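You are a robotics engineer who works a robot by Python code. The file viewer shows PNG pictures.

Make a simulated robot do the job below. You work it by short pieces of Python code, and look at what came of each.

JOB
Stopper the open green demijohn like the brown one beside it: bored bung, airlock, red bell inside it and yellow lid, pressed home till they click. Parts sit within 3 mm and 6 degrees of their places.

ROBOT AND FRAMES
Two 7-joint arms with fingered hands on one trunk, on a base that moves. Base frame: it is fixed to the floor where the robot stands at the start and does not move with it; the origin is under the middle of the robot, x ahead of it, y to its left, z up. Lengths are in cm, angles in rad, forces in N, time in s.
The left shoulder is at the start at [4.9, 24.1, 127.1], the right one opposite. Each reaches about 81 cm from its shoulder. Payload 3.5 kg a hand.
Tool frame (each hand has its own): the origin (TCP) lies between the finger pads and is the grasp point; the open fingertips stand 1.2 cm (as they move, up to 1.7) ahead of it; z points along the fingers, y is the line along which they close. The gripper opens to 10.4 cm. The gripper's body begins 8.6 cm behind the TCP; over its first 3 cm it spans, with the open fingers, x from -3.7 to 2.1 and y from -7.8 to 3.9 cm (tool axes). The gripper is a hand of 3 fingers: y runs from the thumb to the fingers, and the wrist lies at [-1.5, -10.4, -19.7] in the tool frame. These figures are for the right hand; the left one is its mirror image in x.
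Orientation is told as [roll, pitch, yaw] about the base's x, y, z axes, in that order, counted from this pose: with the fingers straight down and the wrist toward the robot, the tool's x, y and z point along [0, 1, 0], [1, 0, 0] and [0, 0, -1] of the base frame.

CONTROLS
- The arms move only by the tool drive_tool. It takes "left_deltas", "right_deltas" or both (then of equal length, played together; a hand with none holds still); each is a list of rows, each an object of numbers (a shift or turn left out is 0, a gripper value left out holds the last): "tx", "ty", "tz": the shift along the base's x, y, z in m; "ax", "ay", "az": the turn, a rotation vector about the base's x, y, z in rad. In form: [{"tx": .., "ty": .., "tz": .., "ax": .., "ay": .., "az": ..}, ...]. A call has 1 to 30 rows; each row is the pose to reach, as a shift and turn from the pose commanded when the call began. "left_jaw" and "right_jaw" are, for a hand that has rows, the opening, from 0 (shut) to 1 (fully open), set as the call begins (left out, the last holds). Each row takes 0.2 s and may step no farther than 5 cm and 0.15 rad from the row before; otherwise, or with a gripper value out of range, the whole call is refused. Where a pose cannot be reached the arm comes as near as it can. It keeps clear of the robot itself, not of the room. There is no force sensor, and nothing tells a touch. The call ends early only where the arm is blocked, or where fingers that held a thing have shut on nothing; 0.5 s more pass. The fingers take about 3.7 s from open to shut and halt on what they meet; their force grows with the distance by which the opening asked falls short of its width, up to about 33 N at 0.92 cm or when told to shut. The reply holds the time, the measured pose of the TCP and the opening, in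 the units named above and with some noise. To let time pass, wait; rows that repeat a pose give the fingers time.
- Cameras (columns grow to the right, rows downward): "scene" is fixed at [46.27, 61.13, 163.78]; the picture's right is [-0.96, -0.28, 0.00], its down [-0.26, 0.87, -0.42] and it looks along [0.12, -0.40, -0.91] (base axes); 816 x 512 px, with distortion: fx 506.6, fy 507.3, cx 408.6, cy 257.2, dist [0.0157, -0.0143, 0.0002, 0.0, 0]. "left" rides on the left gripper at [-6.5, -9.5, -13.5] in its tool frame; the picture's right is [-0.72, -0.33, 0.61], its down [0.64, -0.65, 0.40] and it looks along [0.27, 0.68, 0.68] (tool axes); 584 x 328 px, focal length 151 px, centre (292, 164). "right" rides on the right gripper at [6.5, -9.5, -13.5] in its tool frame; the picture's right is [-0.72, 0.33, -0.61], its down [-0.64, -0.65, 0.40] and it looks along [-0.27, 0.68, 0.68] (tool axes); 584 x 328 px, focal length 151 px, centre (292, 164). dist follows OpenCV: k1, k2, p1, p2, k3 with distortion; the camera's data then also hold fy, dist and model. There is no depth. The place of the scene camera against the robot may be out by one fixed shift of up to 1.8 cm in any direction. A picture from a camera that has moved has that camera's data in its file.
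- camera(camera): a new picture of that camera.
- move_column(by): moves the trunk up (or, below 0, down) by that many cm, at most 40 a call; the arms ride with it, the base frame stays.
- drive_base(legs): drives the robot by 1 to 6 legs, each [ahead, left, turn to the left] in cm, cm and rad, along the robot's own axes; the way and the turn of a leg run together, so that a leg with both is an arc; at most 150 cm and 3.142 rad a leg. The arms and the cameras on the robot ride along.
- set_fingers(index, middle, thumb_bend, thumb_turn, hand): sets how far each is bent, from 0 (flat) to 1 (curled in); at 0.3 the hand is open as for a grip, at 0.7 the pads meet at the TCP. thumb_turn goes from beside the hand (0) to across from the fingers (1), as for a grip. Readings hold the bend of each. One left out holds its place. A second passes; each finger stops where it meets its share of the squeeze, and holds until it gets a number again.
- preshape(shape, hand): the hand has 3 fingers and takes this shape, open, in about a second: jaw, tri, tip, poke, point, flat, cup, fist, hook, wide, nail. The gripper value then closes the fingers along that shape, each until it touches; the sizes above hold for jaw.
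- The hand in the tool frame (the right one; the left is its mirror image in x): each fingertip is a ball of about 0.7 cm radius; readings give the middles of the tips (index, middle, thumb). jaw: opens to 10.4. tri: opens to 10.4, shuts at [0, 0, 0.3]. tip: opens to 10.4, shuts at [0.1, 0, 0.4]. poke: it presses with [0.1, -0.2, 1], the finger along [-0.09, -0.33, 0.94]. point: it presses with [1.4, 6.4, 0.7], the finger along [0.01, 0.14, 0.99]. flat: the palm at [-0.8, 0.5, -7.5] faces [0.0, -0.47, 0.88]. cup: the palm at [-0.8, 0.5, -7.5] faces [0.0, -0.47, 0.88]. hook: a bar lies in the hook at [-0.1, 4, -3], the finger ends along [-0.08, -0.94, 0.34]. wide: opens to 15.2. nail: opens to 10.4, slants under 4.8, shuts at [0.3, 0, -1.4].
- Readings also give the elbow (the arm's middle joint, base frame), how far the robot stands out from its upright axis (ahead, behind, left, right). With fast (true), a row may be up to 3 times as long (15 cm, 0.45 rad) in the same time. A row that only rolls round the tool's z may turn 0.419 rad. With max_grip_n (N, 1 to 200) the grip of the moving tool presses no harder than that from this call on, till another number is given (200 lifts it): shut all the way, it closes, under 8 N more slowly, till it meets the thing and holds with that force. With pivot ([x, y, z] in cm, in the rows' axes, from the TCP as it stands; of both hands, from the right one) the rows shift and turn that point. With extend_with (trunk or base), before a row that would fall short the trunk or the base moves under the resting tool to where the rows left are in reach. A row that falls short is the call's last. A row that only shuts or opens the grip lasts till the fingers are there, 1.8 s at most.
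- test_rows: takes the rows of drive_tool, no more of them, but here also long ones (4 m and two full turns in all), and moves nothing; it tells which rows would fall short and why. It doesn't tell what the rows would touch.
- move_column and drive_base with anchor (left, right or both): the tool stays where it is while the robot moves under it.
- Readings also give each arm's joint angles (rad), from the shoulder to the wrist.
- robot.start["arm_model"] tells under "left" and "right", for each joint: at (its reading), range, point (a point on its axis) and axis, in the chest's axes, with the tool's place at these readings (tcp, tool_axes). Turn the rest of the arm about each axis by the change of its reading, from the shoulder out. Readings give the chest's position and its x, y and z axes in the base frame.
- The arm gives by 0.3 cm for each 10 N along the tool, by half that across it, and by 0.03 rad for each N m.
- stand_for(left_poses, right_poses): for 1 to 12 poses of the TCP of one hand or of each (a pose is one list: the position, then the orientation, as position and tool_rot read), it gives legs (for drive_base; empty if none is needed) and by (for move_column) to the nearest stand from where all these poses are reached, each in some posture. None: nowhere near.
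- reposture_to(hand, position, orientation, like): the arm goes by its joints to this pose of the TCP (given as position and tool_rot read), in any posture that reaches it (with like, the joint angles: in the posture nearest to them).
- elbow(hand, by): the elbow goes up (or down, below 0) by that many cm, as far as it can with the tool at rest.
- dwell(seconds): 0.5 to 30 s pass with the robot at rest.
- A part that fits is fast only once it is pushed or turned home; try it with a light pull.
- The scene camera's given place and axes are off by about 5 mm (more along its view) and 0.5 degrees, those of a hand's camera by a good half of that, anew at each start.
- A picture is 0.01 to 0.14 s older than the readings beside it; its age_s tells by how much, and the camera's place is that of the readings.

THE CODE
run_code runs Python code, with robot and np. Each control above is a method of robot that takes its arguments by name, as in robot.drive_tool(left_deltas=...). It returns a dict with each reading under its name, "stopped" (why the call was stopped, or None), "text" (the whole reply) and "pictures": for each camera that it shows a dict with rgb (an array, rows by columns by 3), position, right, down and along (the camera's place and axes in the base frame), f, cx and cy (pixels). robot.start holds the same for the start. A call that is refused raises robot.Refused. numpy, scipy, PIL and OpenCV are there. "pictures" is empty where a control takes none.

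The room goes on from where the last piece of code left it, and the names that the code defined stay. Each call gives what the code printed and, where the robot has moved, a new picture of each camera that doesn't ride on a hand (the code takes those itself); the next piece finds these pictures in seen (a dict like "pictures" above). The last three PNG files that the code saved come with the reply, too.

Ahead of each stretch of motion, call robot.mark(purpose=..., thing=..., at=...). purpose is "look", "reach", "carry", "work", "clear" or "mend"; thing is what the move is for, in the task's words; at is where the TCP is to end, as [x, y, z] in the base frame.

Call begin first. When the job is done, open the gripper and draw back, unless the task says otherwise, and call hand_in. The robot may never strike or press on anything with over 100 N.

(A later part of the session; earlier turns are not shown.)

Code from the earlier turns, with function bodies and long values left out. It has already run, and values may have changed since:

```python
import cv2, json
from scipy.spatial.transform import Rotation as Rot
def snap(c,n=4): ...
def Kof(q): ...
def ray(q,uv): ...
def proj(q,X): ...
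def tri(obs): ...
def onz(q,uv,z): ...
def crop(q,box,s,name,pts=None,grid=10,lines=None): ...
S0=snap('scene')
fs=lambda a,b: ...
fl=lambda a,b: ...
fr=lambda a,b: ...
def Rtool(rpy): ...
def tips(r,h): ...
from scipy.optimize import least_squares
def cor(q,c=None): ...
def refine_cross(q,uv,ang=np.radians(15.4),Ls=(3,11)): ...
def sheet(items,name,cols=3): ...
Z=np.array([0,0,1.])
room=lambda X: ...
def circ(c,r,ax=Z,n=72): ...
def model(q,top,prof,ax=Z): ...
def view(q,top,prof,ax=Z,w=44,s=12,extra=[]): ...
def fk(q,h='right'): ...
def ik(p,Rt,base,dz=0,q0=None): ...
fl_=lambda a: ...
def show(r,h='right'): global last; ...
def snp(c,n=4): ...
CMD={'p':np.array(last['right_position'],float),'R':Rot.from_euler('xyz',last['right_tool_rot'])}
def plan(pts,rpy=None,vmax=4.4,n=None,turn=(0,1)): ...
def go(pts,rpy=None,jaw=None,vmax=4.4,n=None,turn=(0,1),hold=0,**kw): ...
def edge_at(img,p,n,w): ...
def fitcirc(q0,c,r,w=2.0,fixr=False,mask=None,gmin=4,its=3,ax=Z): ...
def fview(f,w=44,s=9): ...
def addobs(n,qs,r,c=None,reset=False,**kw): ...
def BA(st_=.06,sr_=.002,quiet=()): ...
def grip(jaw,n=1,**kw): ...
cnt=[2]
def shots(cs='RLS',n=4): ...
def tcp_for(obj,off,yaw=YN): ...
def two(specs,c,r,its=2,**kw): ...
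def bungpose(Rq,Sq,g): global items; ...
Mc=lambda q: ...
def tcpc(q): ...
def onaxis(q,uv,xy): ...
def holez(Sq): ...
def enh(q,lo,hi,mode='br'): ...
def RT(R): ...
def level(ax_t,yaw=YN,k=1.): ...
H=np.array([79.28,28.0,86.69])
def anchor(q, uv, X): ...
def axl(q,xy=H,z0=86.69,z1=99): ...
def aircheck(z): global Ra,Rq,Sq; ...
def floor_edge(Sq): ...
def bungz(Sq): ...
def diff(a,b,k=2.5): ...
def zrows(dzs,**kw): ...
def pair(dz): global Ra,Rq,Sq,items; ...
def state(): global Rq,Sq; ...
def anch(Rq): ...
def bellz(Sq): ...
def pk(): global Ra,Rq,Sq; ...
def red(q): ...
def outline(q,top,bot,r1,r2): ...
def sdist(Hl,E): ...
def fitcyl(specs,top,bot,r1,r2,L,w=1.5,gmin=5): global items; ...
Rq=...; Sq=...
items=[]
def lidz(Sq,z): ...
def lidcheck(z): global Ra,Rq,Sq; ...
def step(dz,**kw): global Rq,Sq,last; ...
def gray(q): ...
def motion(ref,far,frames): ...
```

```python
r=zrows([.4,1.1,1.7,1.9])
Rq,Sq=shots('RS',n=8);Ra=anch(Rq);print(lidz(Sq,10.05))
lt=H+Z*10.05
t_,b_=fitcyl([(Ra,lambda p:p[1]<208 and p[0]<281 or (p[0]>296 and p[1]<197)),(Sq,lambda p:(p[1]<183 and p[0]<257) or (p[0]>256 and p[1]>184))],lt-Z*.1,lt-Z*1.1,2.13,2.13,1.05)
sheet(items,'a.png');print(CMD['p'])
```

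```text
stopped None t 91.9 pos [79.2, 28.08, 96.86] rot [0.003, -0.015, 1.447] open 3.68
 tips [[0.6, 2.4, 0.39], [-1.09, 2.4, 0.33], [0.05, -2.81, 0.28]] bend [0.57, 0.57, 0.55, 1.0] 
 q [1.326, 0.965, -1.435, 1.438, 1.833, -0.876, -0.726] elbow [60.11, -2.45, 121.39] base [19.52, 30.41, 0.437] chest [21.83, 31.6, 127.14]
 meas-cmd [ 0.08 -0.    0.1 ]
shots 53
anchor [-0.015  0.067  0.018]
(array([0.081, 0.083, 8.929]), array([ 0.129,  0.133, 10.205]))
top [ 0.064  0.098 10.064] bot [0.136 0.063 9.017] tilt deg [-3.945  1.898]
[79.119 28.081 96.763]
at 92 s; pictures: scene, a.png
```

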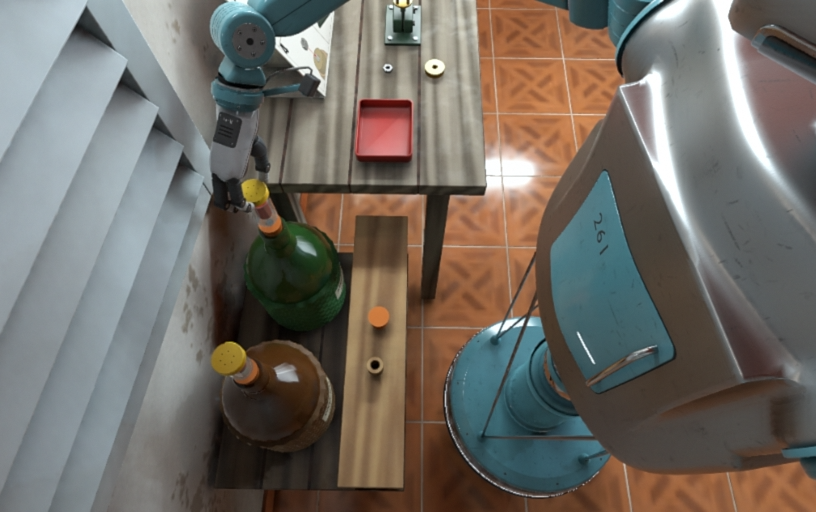

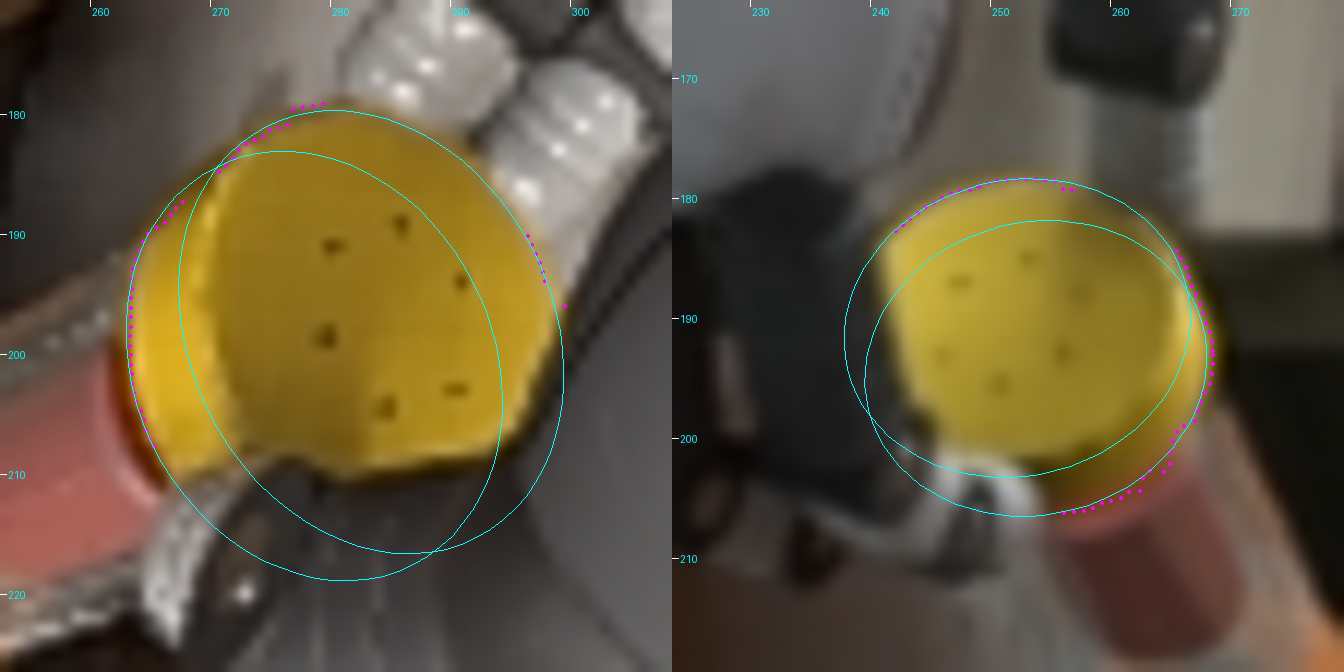

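```python
p1=CMD['p']+[-.09,-.11,0]
r=go([p1-Z*.4,np.r_[p1[:2],94.95]],n=4)
Rq,Sq=shots('RS',n=8);print(lidz(Sq,8.27));REF=cnt[0];LOG=[(cnt[0],CMD['p'][2])]
def st2(dz,**kw):
    z=step(dz,**kw);LOG.append((cnt[0],CMD['p'][2]));return z
st2([-.2,-.35])
st2([-.2,-.45,-.55],max_grip_n=15)
st2([-.25,-.45])
motion(globals()['R%d'%REF],(R53,[.09,.11,1.81]),LOG)
Sa=globals()['S%d'%(REF+1)];Sb=globals()['S%d'%(REF+2)]
sheet([(Sa,(235,178,295,238),9),(Sq,(235,178,295,238),9),(diff(Sb,Sa),(235,178,295,238),9),(diff(Sq,Sb),(235,178,295,238),9),(diff(Sq,S48),(235,178,295,238),9),(Rq,(235,165,305,235),7.7)],'a.png')
```

```text
stopped None t 93.0 pos [78.96, 27.98, 94.97] rot [0.003, -0.017, 1.447] open 3.68
 tips [[0.6, 2.4, 0.39], [-1.09, 2.4, 0.33], [0.05, -2.81, 0.28]] bend [0.57, 0.57, 0.55, 1.0] 
 q [1.286, 0.958, -1.433, 1.421, 1.833, -0.846, -0.754] elbow [60.32, -2.88, 120.68] base [19.52, 30.41, 0.437] chest [21.83, 31.6, 127.14]
 rows 4 meas-cmd [-0.07  0.01  0.02] [ 0.001 -0.    -0.003]
shots 54
(array([-0.08 , -0.081,  7.179]), array([-0.006, -0.006,  8.485]))
shots 55
t 93.7 None cmd 94.60 z 94.72 lid [-0.057 -0.058  6.945] [-0.007 -0.007  8.208] bung 86.682 hand: bung [253.89 210.94] lid [279.73 199.38] d [ 25.84 -11.56]
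shots 56
t 94.5 None cmd 94.05 z 94.59 lid [-0.038 -0.038  6.923] [0.011 0.011 8.196] bung 86.682 hand: bung [254.04 211.2 ] lid [280.62 199.6 ] d [ 26.58 -11.59]
shots 57
t 95.2 None cmd 93.60 z 94.43 lid [-0.011 -0.011  6.794] [-0.043 -0.044  8.081] bung 86.682 hand: bung [254.25 211.3 ] lid [280.99 199.42] d [ 26.75 -11.88]
131 features
54 cmd 94.95 move [0. 0. 0.] rot [0. 0. 0.]  z-cmd 0.000
55 cmd 94.60 move [-0.012 -0.008 -0.207] rot [ 0.211 -1.695  0.376]  z-cmd 0.143
56 cmd 94.05 move [ 0.017  0.057 -0.349] rot [ 3.156 -3.005 -0.397]  z-cmd 0.551
57 cmd 93.60 move [ 0.042  0.096 -0.508] rot [ 6.    -4.58  -0.844]  z-cmd 0.842
at 95 s; pictures: scene, a.png
```

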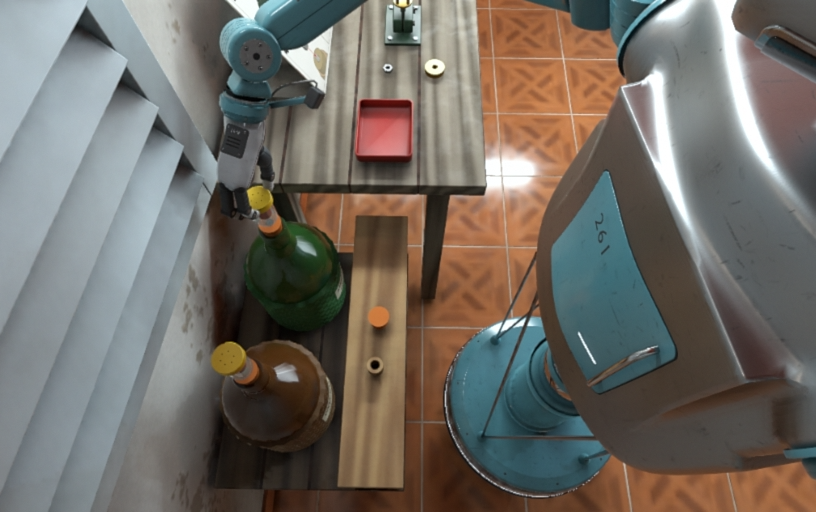

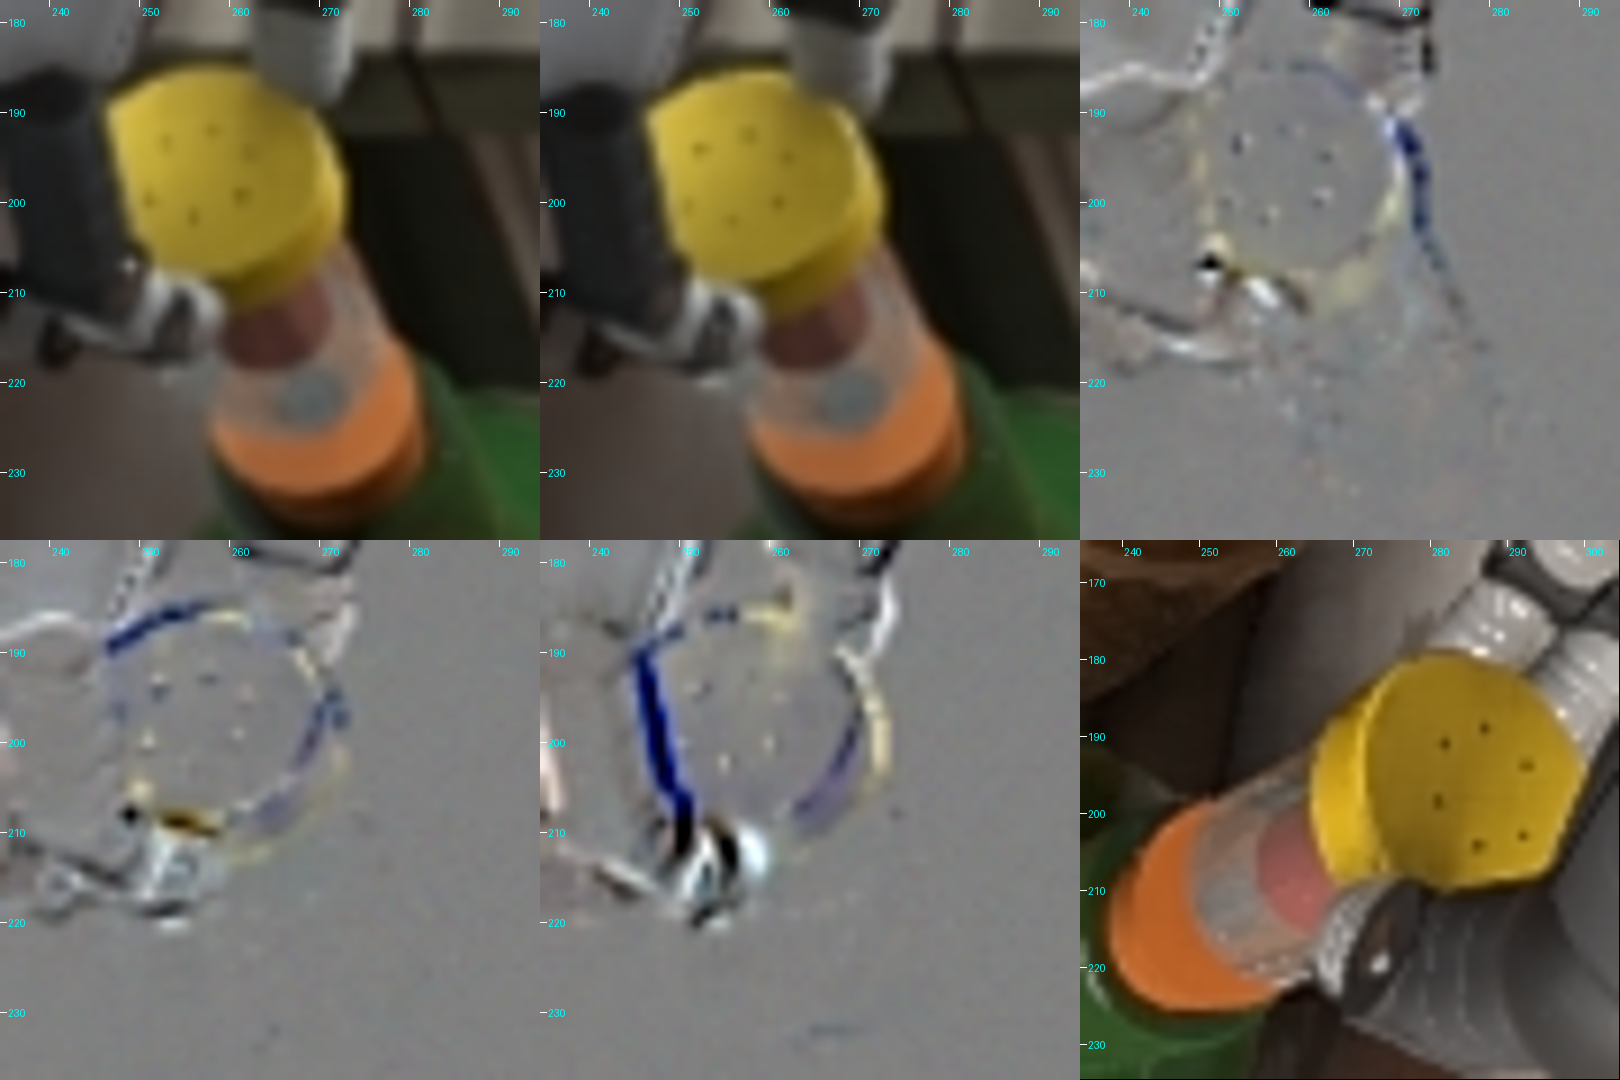

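```python
robot.mark(purpose='work',thing='yellow lid',at=fl_(np.r_[CMD['p'][:2],94.7]))
SC=Sq
st2([.3,.6,.85,1.0])
motion(globals()['R%d'%REF],(R53,[.09,.11,1.81]),LOG[:1]+LOG[-2:])
sheet([(SC,(235,178,295,238),9),(Sq,(235,178,295,238),9),(diff(Sq,SC),(235,178,295,238),9)],'a.png')
```

```text
shots 58
t 96.1 None cmd 94.60 z 94.68 lid [-0.027 -0.027  6.839] [-0.015 -0.016  8.088] bung 86.681 hand: bung [254.23 211.16] lid [280.48 199.63] d [ 26.25 -11.53]
131 features
54 cmd 94.95 move [0. 0. 0.] rot [0. 0. 0.]  z-cmd 0.000
57 cmd 93.60 move [ 0.042  0.096 -0.508] rot [ 6.    -4.58  -0.844]  z-cmd 0.842
58 cmd 94.60 move [ 0.007  0.037 -0.382] rot [ 1.159 -0.371  0.777]  z-cmd -0.032
at 96 s; pictures: scene, a.png
```

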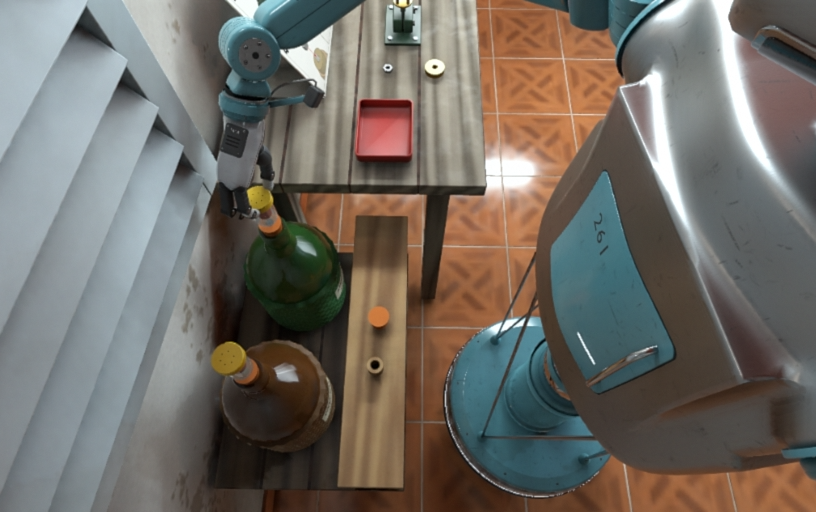

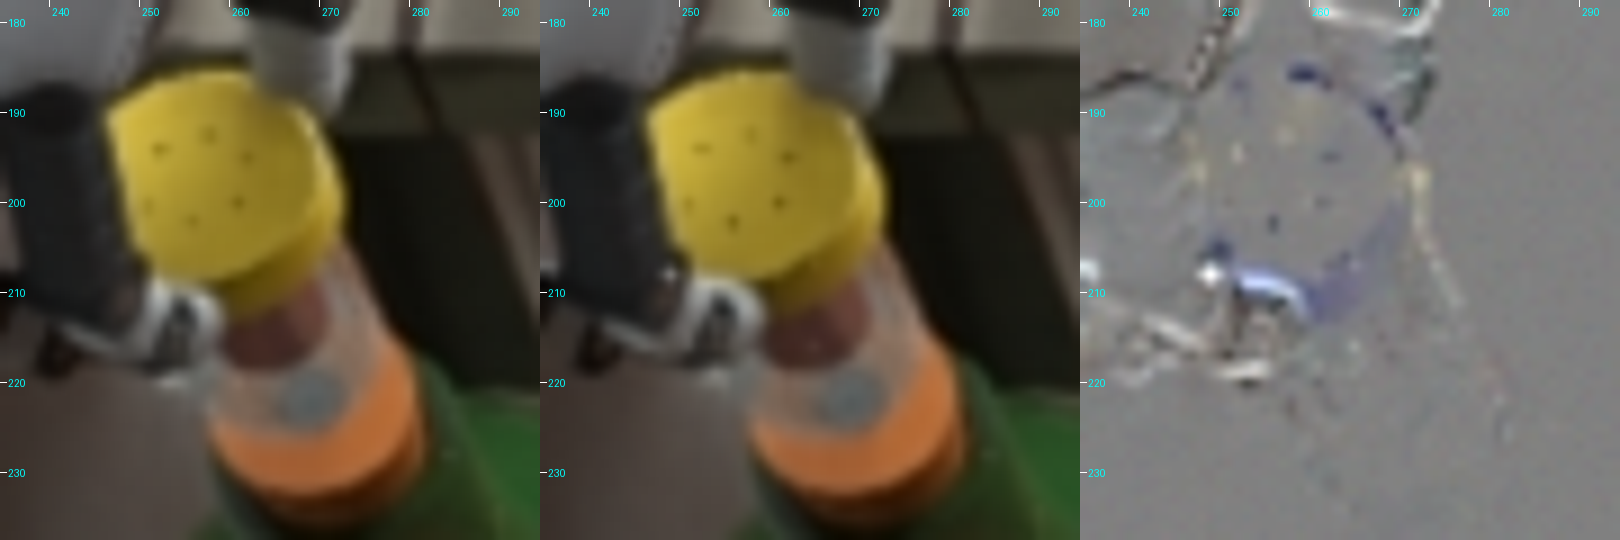

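```python
st2(.1)
motion(globals()['R%d'%REF],(R53,[.09,.11,1.81]),LOG[:1]+LOG[-3:])
sheet([(Sq,(235,178,295,238),9),(diff(Sq,S58),(235,178,295,238),9),(diff(Sq,SC),(235,178,295,238),9)],'a.png')
```

```text
shots 59
t 96.8 None cmd 94.70 z 94.74 lid [-0.025 -0.026  6.819] [-0.016 -0.016  8.091] bung 86.679 hand: bung [254.14 211.18] lid [279.98 199.72] d [ 25.84 -11.46]
131 features
54 cmd 94.95 move [0. 0. 0.] rot [0. 0. 0.]  z-cmd 0.000
57 cmd 93.60 move [ 0.042  0.096 -0.508] rot [ 6.    -4.58  -0.844]  z-cmd 0.842
58 cmd 94.60 move [ 0.007  0.037 -0.382] rot [ 1.159 -0.371  0.777]  z-cmd -0.032
59 cmd 94.70 move [-0.01   0.018 -0.288] rot [-0.489  0.433 -0.079]  z-cmd -0.038
at 97 s; pictures: scene, a.png
```

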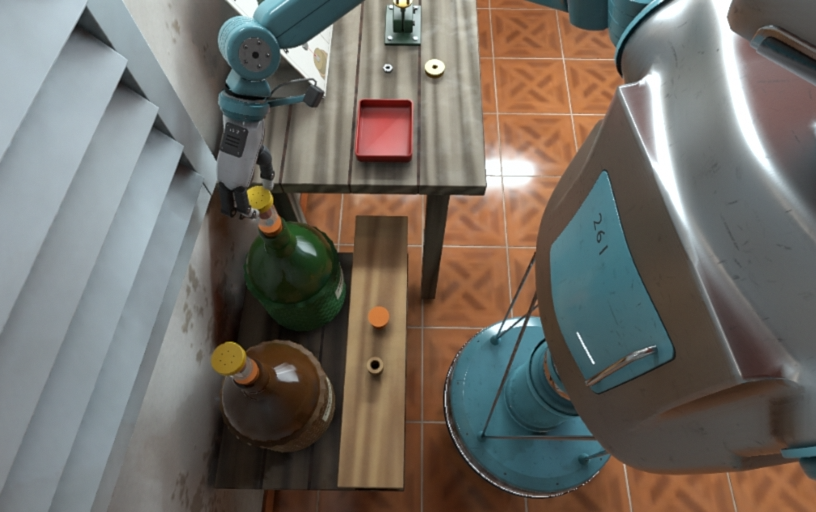

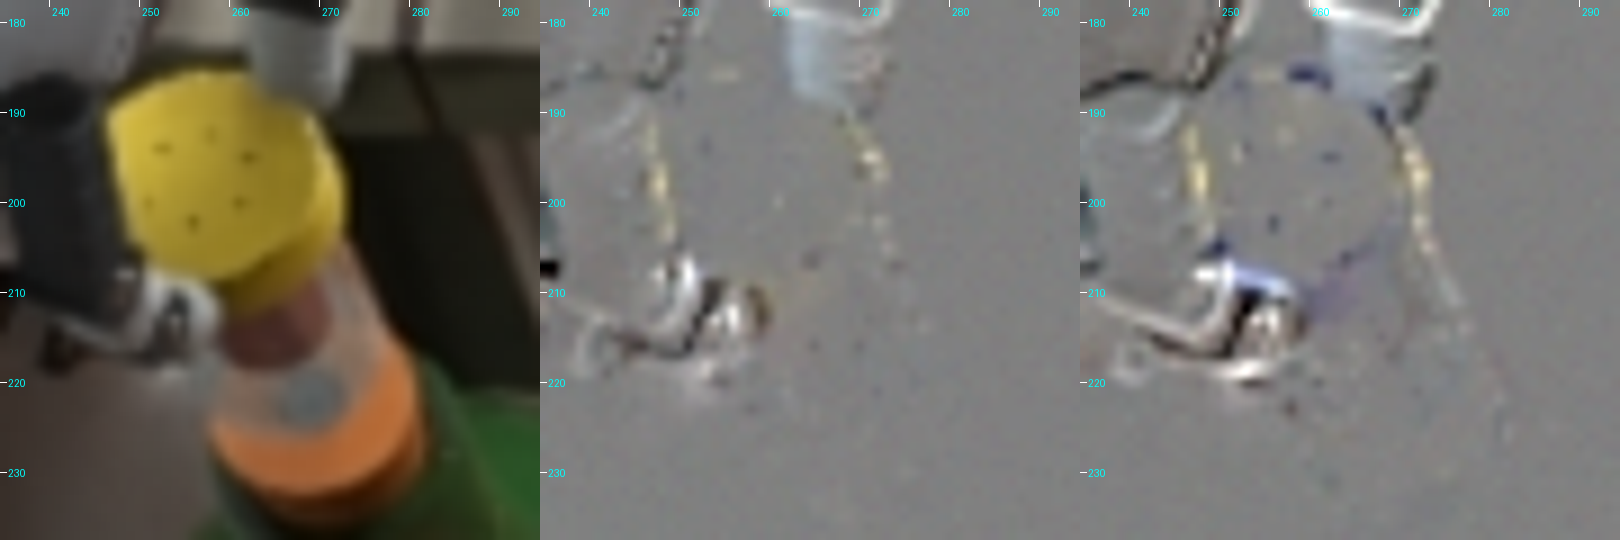

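```python
st2(.1)
motion(globals()['R%d'%REF],(R53,[.09,.11,1.81]),LOG[:1]+LOG[-3:])
sheet([(Sq,(235,178,295,238),9),(diff(Sq,S59),(235,178,295,238),9),(diff(Sq,SC),(235,178,295,238),9)],'a.png')
```

```text
shots 60
t 97.1 None cmd 94.80 z 94.75 lid [-0.028 -0.028  6.832] [-0.016 -0.017  8.088] bung 86.682 hand: bung [254.07 211.1 ] lid [279.93 199.64] d [ 25.86 -11.47]
131 features
54 cmd 94.95 move [0. 0. 0.] rot [0. 0. 0.]  z-cmd 0.000
58 cmd 94.60 move [ 0.007  0.037 -0.382] rot [ 1.159 -0.371  0.777]  z-cmd -0.032
59 cmd 94.70 move [-0.01   0.018 -0.288] rot [-0.489  0.433 -0.079]  z-cmd -0.038
60 cmd 94.80 move [ 0.007  0.016 -0.288] rot [-0.075  0.68  -0.888]  z-cmd -0.138
at 97 s; pictures: scene, a.png
```

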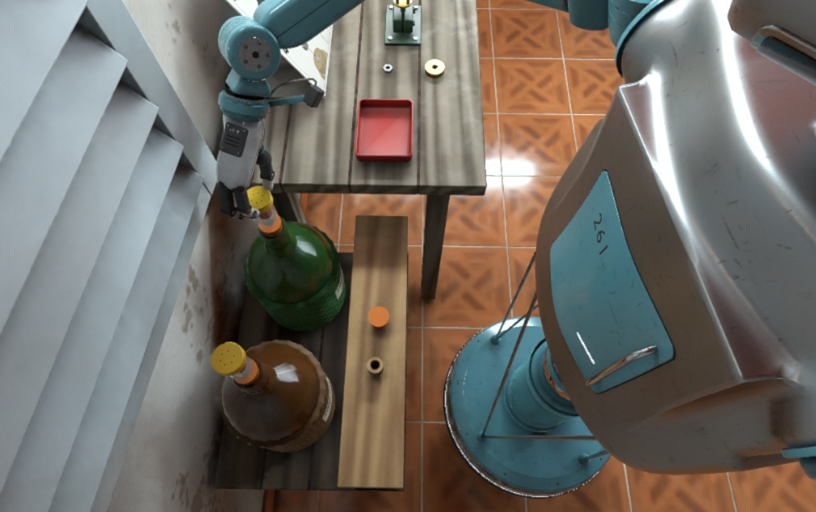

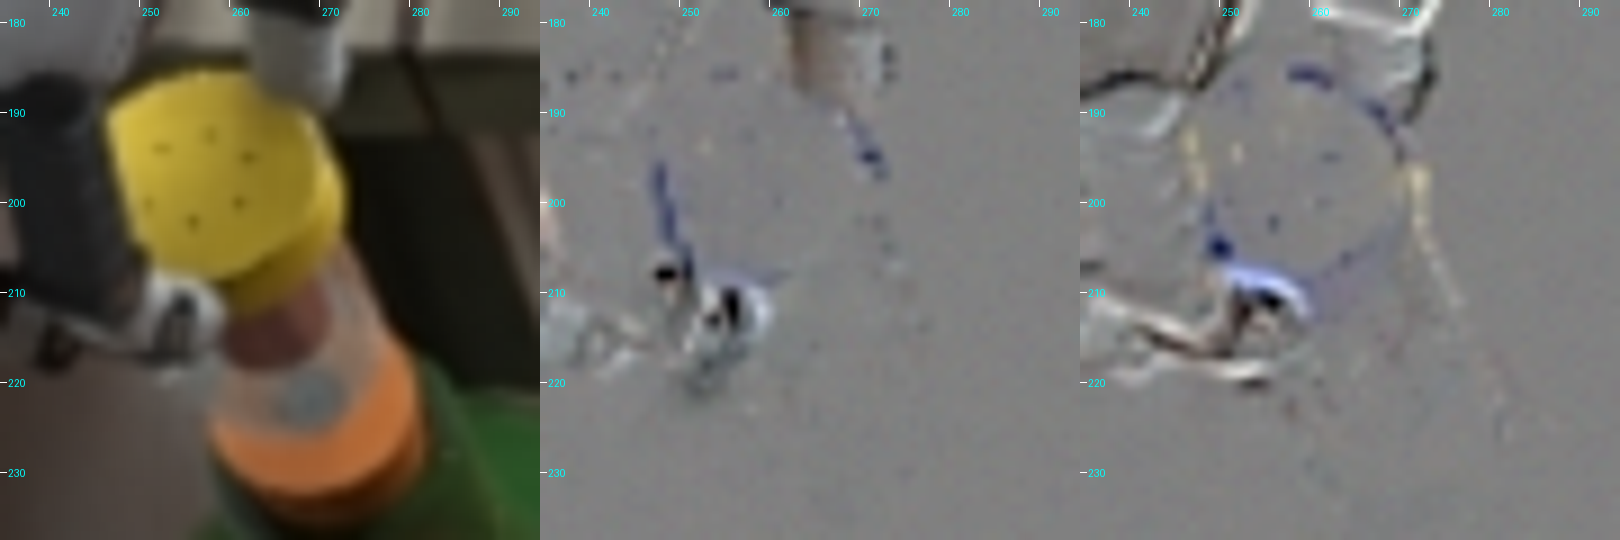

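```python
last=robot.dwell(seconds=0.6)
Rq,Sq=shots('RS',n=8);LOG.append((cnt[0],CMD['p'][2]));print(lidz(Sq,8.07),bungz(Sq),floor_edge(Sq))
motion(globals()['R%d'%REF],(R53,[.09,.11,1.81]),LOG[:1]+LOG[-3:])
sheet([(Sq,(235,178,295,238),9),(diff(Sq,S59),(235,178,295,238),9),(diff(Sq,SC),(235,178,295,238),9)],'a.png')
```

```text
shots 61
(array([-0.024, -0.024,  6.82 ]), array([-0.017, -0.018,  8.092])) (array([79.289, 28.009, 86.683]), array([269.329, 222.279])) (array([79.265, 27.985, 88.692]), array([266.525, 216.375]))
131 features
54 cmd 94.95 move [0. 0. 0.] rot [0. 0. 0.]  z-cmd 0.000
59 cmd 94.70 move [-0.01   0.018 -0.288] rot [-0.489  0.433 -0.079]  z-cmd -0.038
60 cmd 94.80 move [ 0.007  0.016 -0.288] rot [-0.075  0.68  -0.888]  z-cmd -0.138
61 cmd 94.80 move [ 0.008  0.015 -0.284] rot [ 0.022  0.003 -1.078]  z-cmd -0.134
at 98 s; pictures: scene, a.png
```

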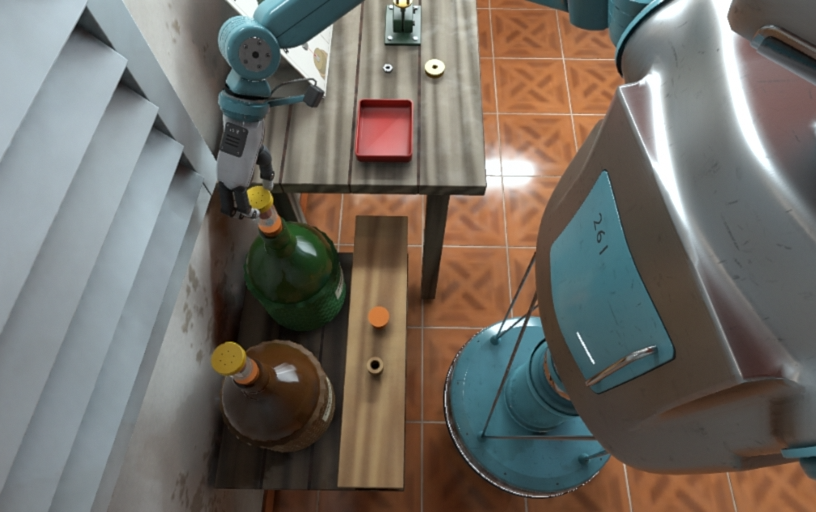

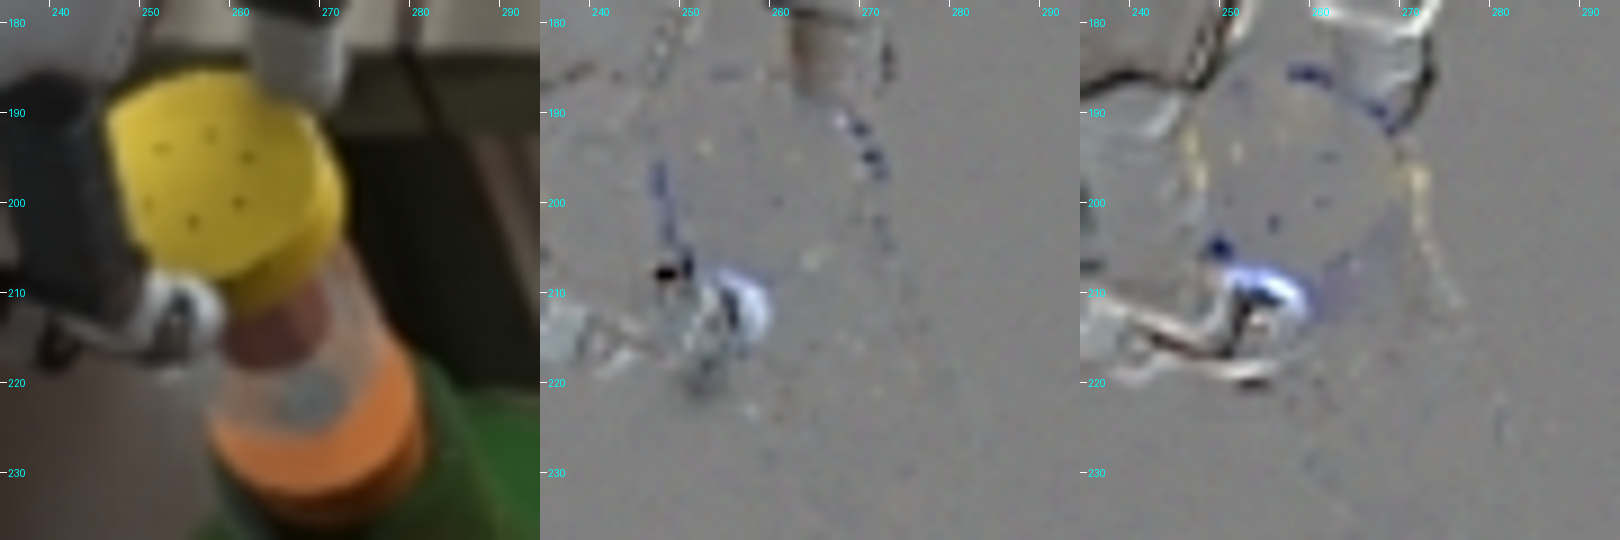

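```python
robot.mark(purpose='clear',thing='yellow lid',at=[62.,24.,104.])
st2([-.25,-.55,-.72])
st2([0,0.02],max_grip_n=5)
r=grip(5.4)
Rq,Sq=shots('RS',n=8);LOG.append((cnt[0],CMD['p'][2]));print(lidz(Sq,8.07),bungz(Sq),floor_edge(Sq),bellz(Sq))
motion(globals()['R%d'%REF],(R53,[.09,.11,1.81]),LOG[:1]+LOG[-4:])
sheet([(Sq,(235,178,295,238),9),(diff(Sq,S61),(235,178,295,238),9),(diff(Sq,SC),(235,178,295,238),9),(Rq,(235,165,305,235),7.7)],'a.png',2)
```

```text
shots 62
t 98.4 None cmd 94.08 z 94.6 lid [-0.014 -0.014  6.794] [-0.051 -0.052  8.067] bung 86.669 hand: bung [254.22 211.29] lid [280.69 199.73] d [ 26.46 -11.56]
shots 63
t 99.3 None cmd 94.10 z 94.58 lid [-0.013 -0.014  6.783] [-0.034 -0.034  8.08 ] bung 86.670 hand: bung [254.03 211.41] lid [280.3 199.6] d [ 26.27 -11.81]
stopped None t 100.5 pos [78.87, 27.91, 94.2] rot [0.004, -0.013, 1.447] open 5.25
 tips [[0.56, 3.36, 0.4], [-1.07, 3.4, 0.45], [-0.01, -3.48, 0.3]] bend [0.49, 0.49, 0.5, 1.0] 
 q [1.286, 0.953, -1.459, 1.41, 1.847, -0.822, -0.77] elbow [60.17, -2.53, 120.03] base [19.52, 30.41, 0.437] chest [21.92, 31.72, 127.1]
 meas-cmd [-0.16 -0.06  0.1 ]
shots 64
(array([-0.015, -0.016,  6.769]), array([-0.044, -0.045,  8.056])) (array([79.295, 28.015, 86.665]), array([269.308, 222.351])) (array([79.25 , 27.97 , 88.666]), array([266.685, 216.397])) (array([79.271, 27.991, 89.887]), array([264.635, 212.813]))
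131 features
54 cmd 94.95 move [0. 0. 0.] rot [0. 0. 0.]  z-cmd 0.000
61 cmd 94.80 move [ 0.008  0.015 -0.284] rot [ 0.022  0.003 -1.078]  z-cmd -0.134
62 cmd 94.08 move [ 0.025  0.066 -0.4  ] rot [ 2.677 -2.496 -1.575]  z-cmd 0.470
63 cmd 94.10 move [ 0.04   0.095 -0.402] rot [ 2.724 -2.961 -0.714]  z-cmd 0.448
64 cmd 94.10 move [ 0.009 -0.015 -0.781] rot [-0.673  1.403  0.004]  z-cmd 0.069
at 100 s; pictures: scene, a.png
```

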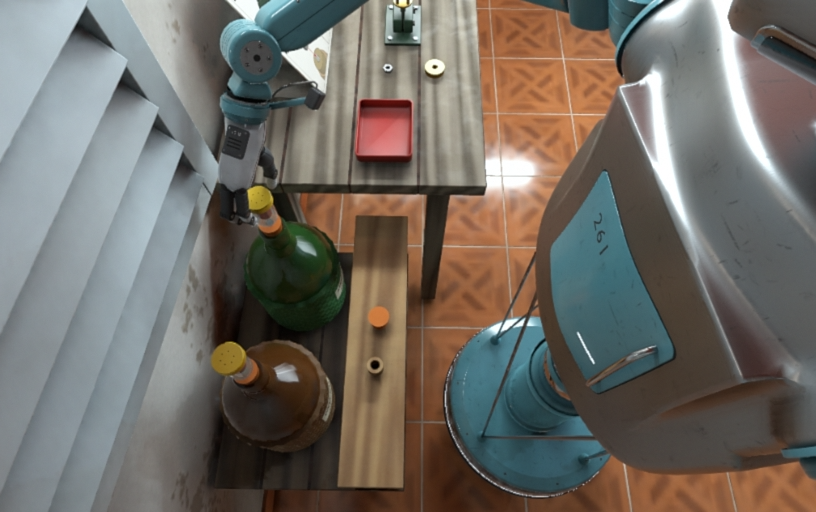

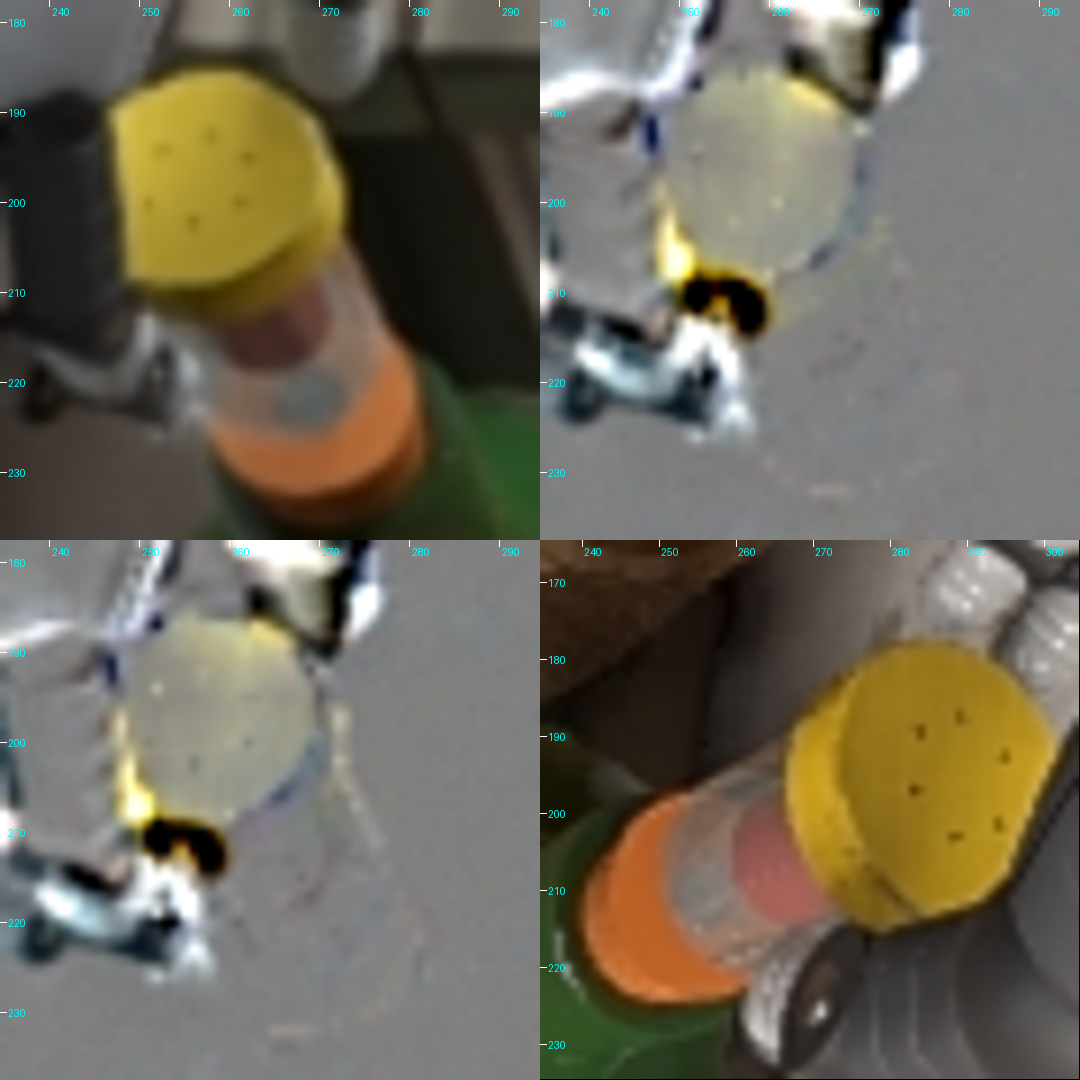

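```python
end=np.array([60.,24.,101.])
robot.mark(purpose='clear',thing='yellow lid',at=fl_(end))
path=[CMD['p']+Z*4,CMD['p']+Z*7+[-1,0,0],end]
rows,X,_=plan(path,[0,0,.9],turn=(.45,1));print(X.round(1))
t=robot.test_rows(right_deltas=rows);print(t['text'])
if 'every row' in t['text']:
    r=go(path,[0,0,.9],turn=(.45,1),jaw=10.4)
    Rq,Lq,Sq=shots(n=8);print(lidz(Sq,8.07),bungz(Sq),floor_edge(Sq),bellz(Sq))
    sheet([(Sq,(225,175,300,250),8),(diff(Sq,S39),(225,175,300,250),8),(Sq,(200,325,275,400),8)],'a.png')
    sheet([(Sq,(190,0,500,500),2.5,{'grid':50}),(diff(Sq,S0,1.5),(190,0,500,500),2.5,{'grid':50})],'b.png')
    crop(Rq,(0,0,584,328),3,'c.png',grid=50)
```

```text
[[ 79.   28.   94.9]
 [ 78.9  28.   97.4]
 [ 77.7  27.8 100.1]
 [ 74.5  27.2 100.6]
 [ 71.3  26.5 100.8]
 [ 68.   25.8 100.9]
 [ 64.8  25.1 101. ]
 [ 62.1  24.5 101. ]
 [ 60.5  24.1 101. ]
 [ 60.   24.  101. ]]
right hand would fall short: row 9, 10 (row 9: joint 4 at its end (1 is at the shoulder); short by 0.3 cm and 0.017 rad; the last pose is in reach with the trunk moved by 5.0 cm; with extend_with the robot looks for a place from which the rows are in reach)
right fingertips at the last pose, as now bent (base frame): [[61.6, 27.0, 100.6], [63.0, 25.9, 100.6], [57.8, 21.2, 100.7]]
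at 100 s; pictures: scene
```

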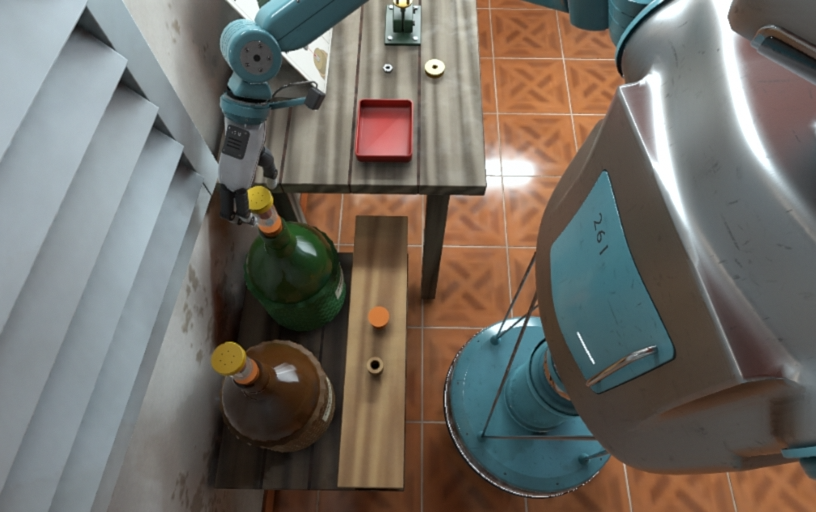

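```python
end=np.array([61.,29.,101.])
path=[CMD['p']+Z*4,CMD['p']+Z*7+[-1,0,0],end]
rows,X,_=plan(path,[0,0,1.15],turn=(.45,1))
t=robot.test_rows(right_deltas=rows);print(t['text'])
if 'every row' in t['text']:
    robot.mark(purpose='clear',thing='yellow lid',at=fl_(end))
    r=go(path,[0,0,1.15],turn=(.45,1),jaw=10.4)
    Rq,Lq,Sq=shots(n=8);print(lidz(Sq,8.07),bungz(Sq),floor_edge(Sq),bellz(Sq))
    sheet([(Sq,(225,175,300,250),8),(diff(Sq,S39),(225,175,300,250),8),(Sq,(200,325,275,400),8)],'a.png')
    sheet([(Sq,(190,0,500,500),2.5,{'grid':50}),(diff(Sq,S0,1.5),(190,0,500,500),2.5,{'grid':50})],'b.png')
    crop(Rq,(0,0,584,328),3,'c.png',grid=50)
```

```text
every row is in reach
right fingertips at the last pose, as now bent (base frame): [[61.8, 32.3, 100.6], [63.4, 31.6, 100.6], [59.6, 25.7, 100.7]]
stopped None t 102.3 pos [60.98, 28.98, 101.11] rot [0.003, 0.0, 1.148] open 10.13
 tips [[0.69, 5.83, 0.3], [-1.12, 5.89, 0.4], [0.03, -6.02, 0.09]] bend [0.31, 0.3, 0.33, 0.97] 
 q [1.372, 1.223, -1.525, 2.396, 1.005, -0.929, 0.588] elbow [56.45, -9.02, 123.59] base [19.52, 30.41, 0.437] chest [21.92, 31.72, 127.09]
 rows 7 meas-cmd [-0.02 -0.02  0.11] [ 0.001  0.003 -0.002]
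shots 65
(array([-0.017, -0.017,  6.765]), array([-0.02 , -0.02 ,  8.068])) (array([79.294, 28.015, 86.663]), array([269.315, 222.357])) (array([79.261, 27.98 , 88.674]), array([266.588, 216.409])) (array([79.271, 27.991, 89.891]), array([264.626, 212.801]))
at 102 s; pictures: scene, a.png, b.png, c.png
```

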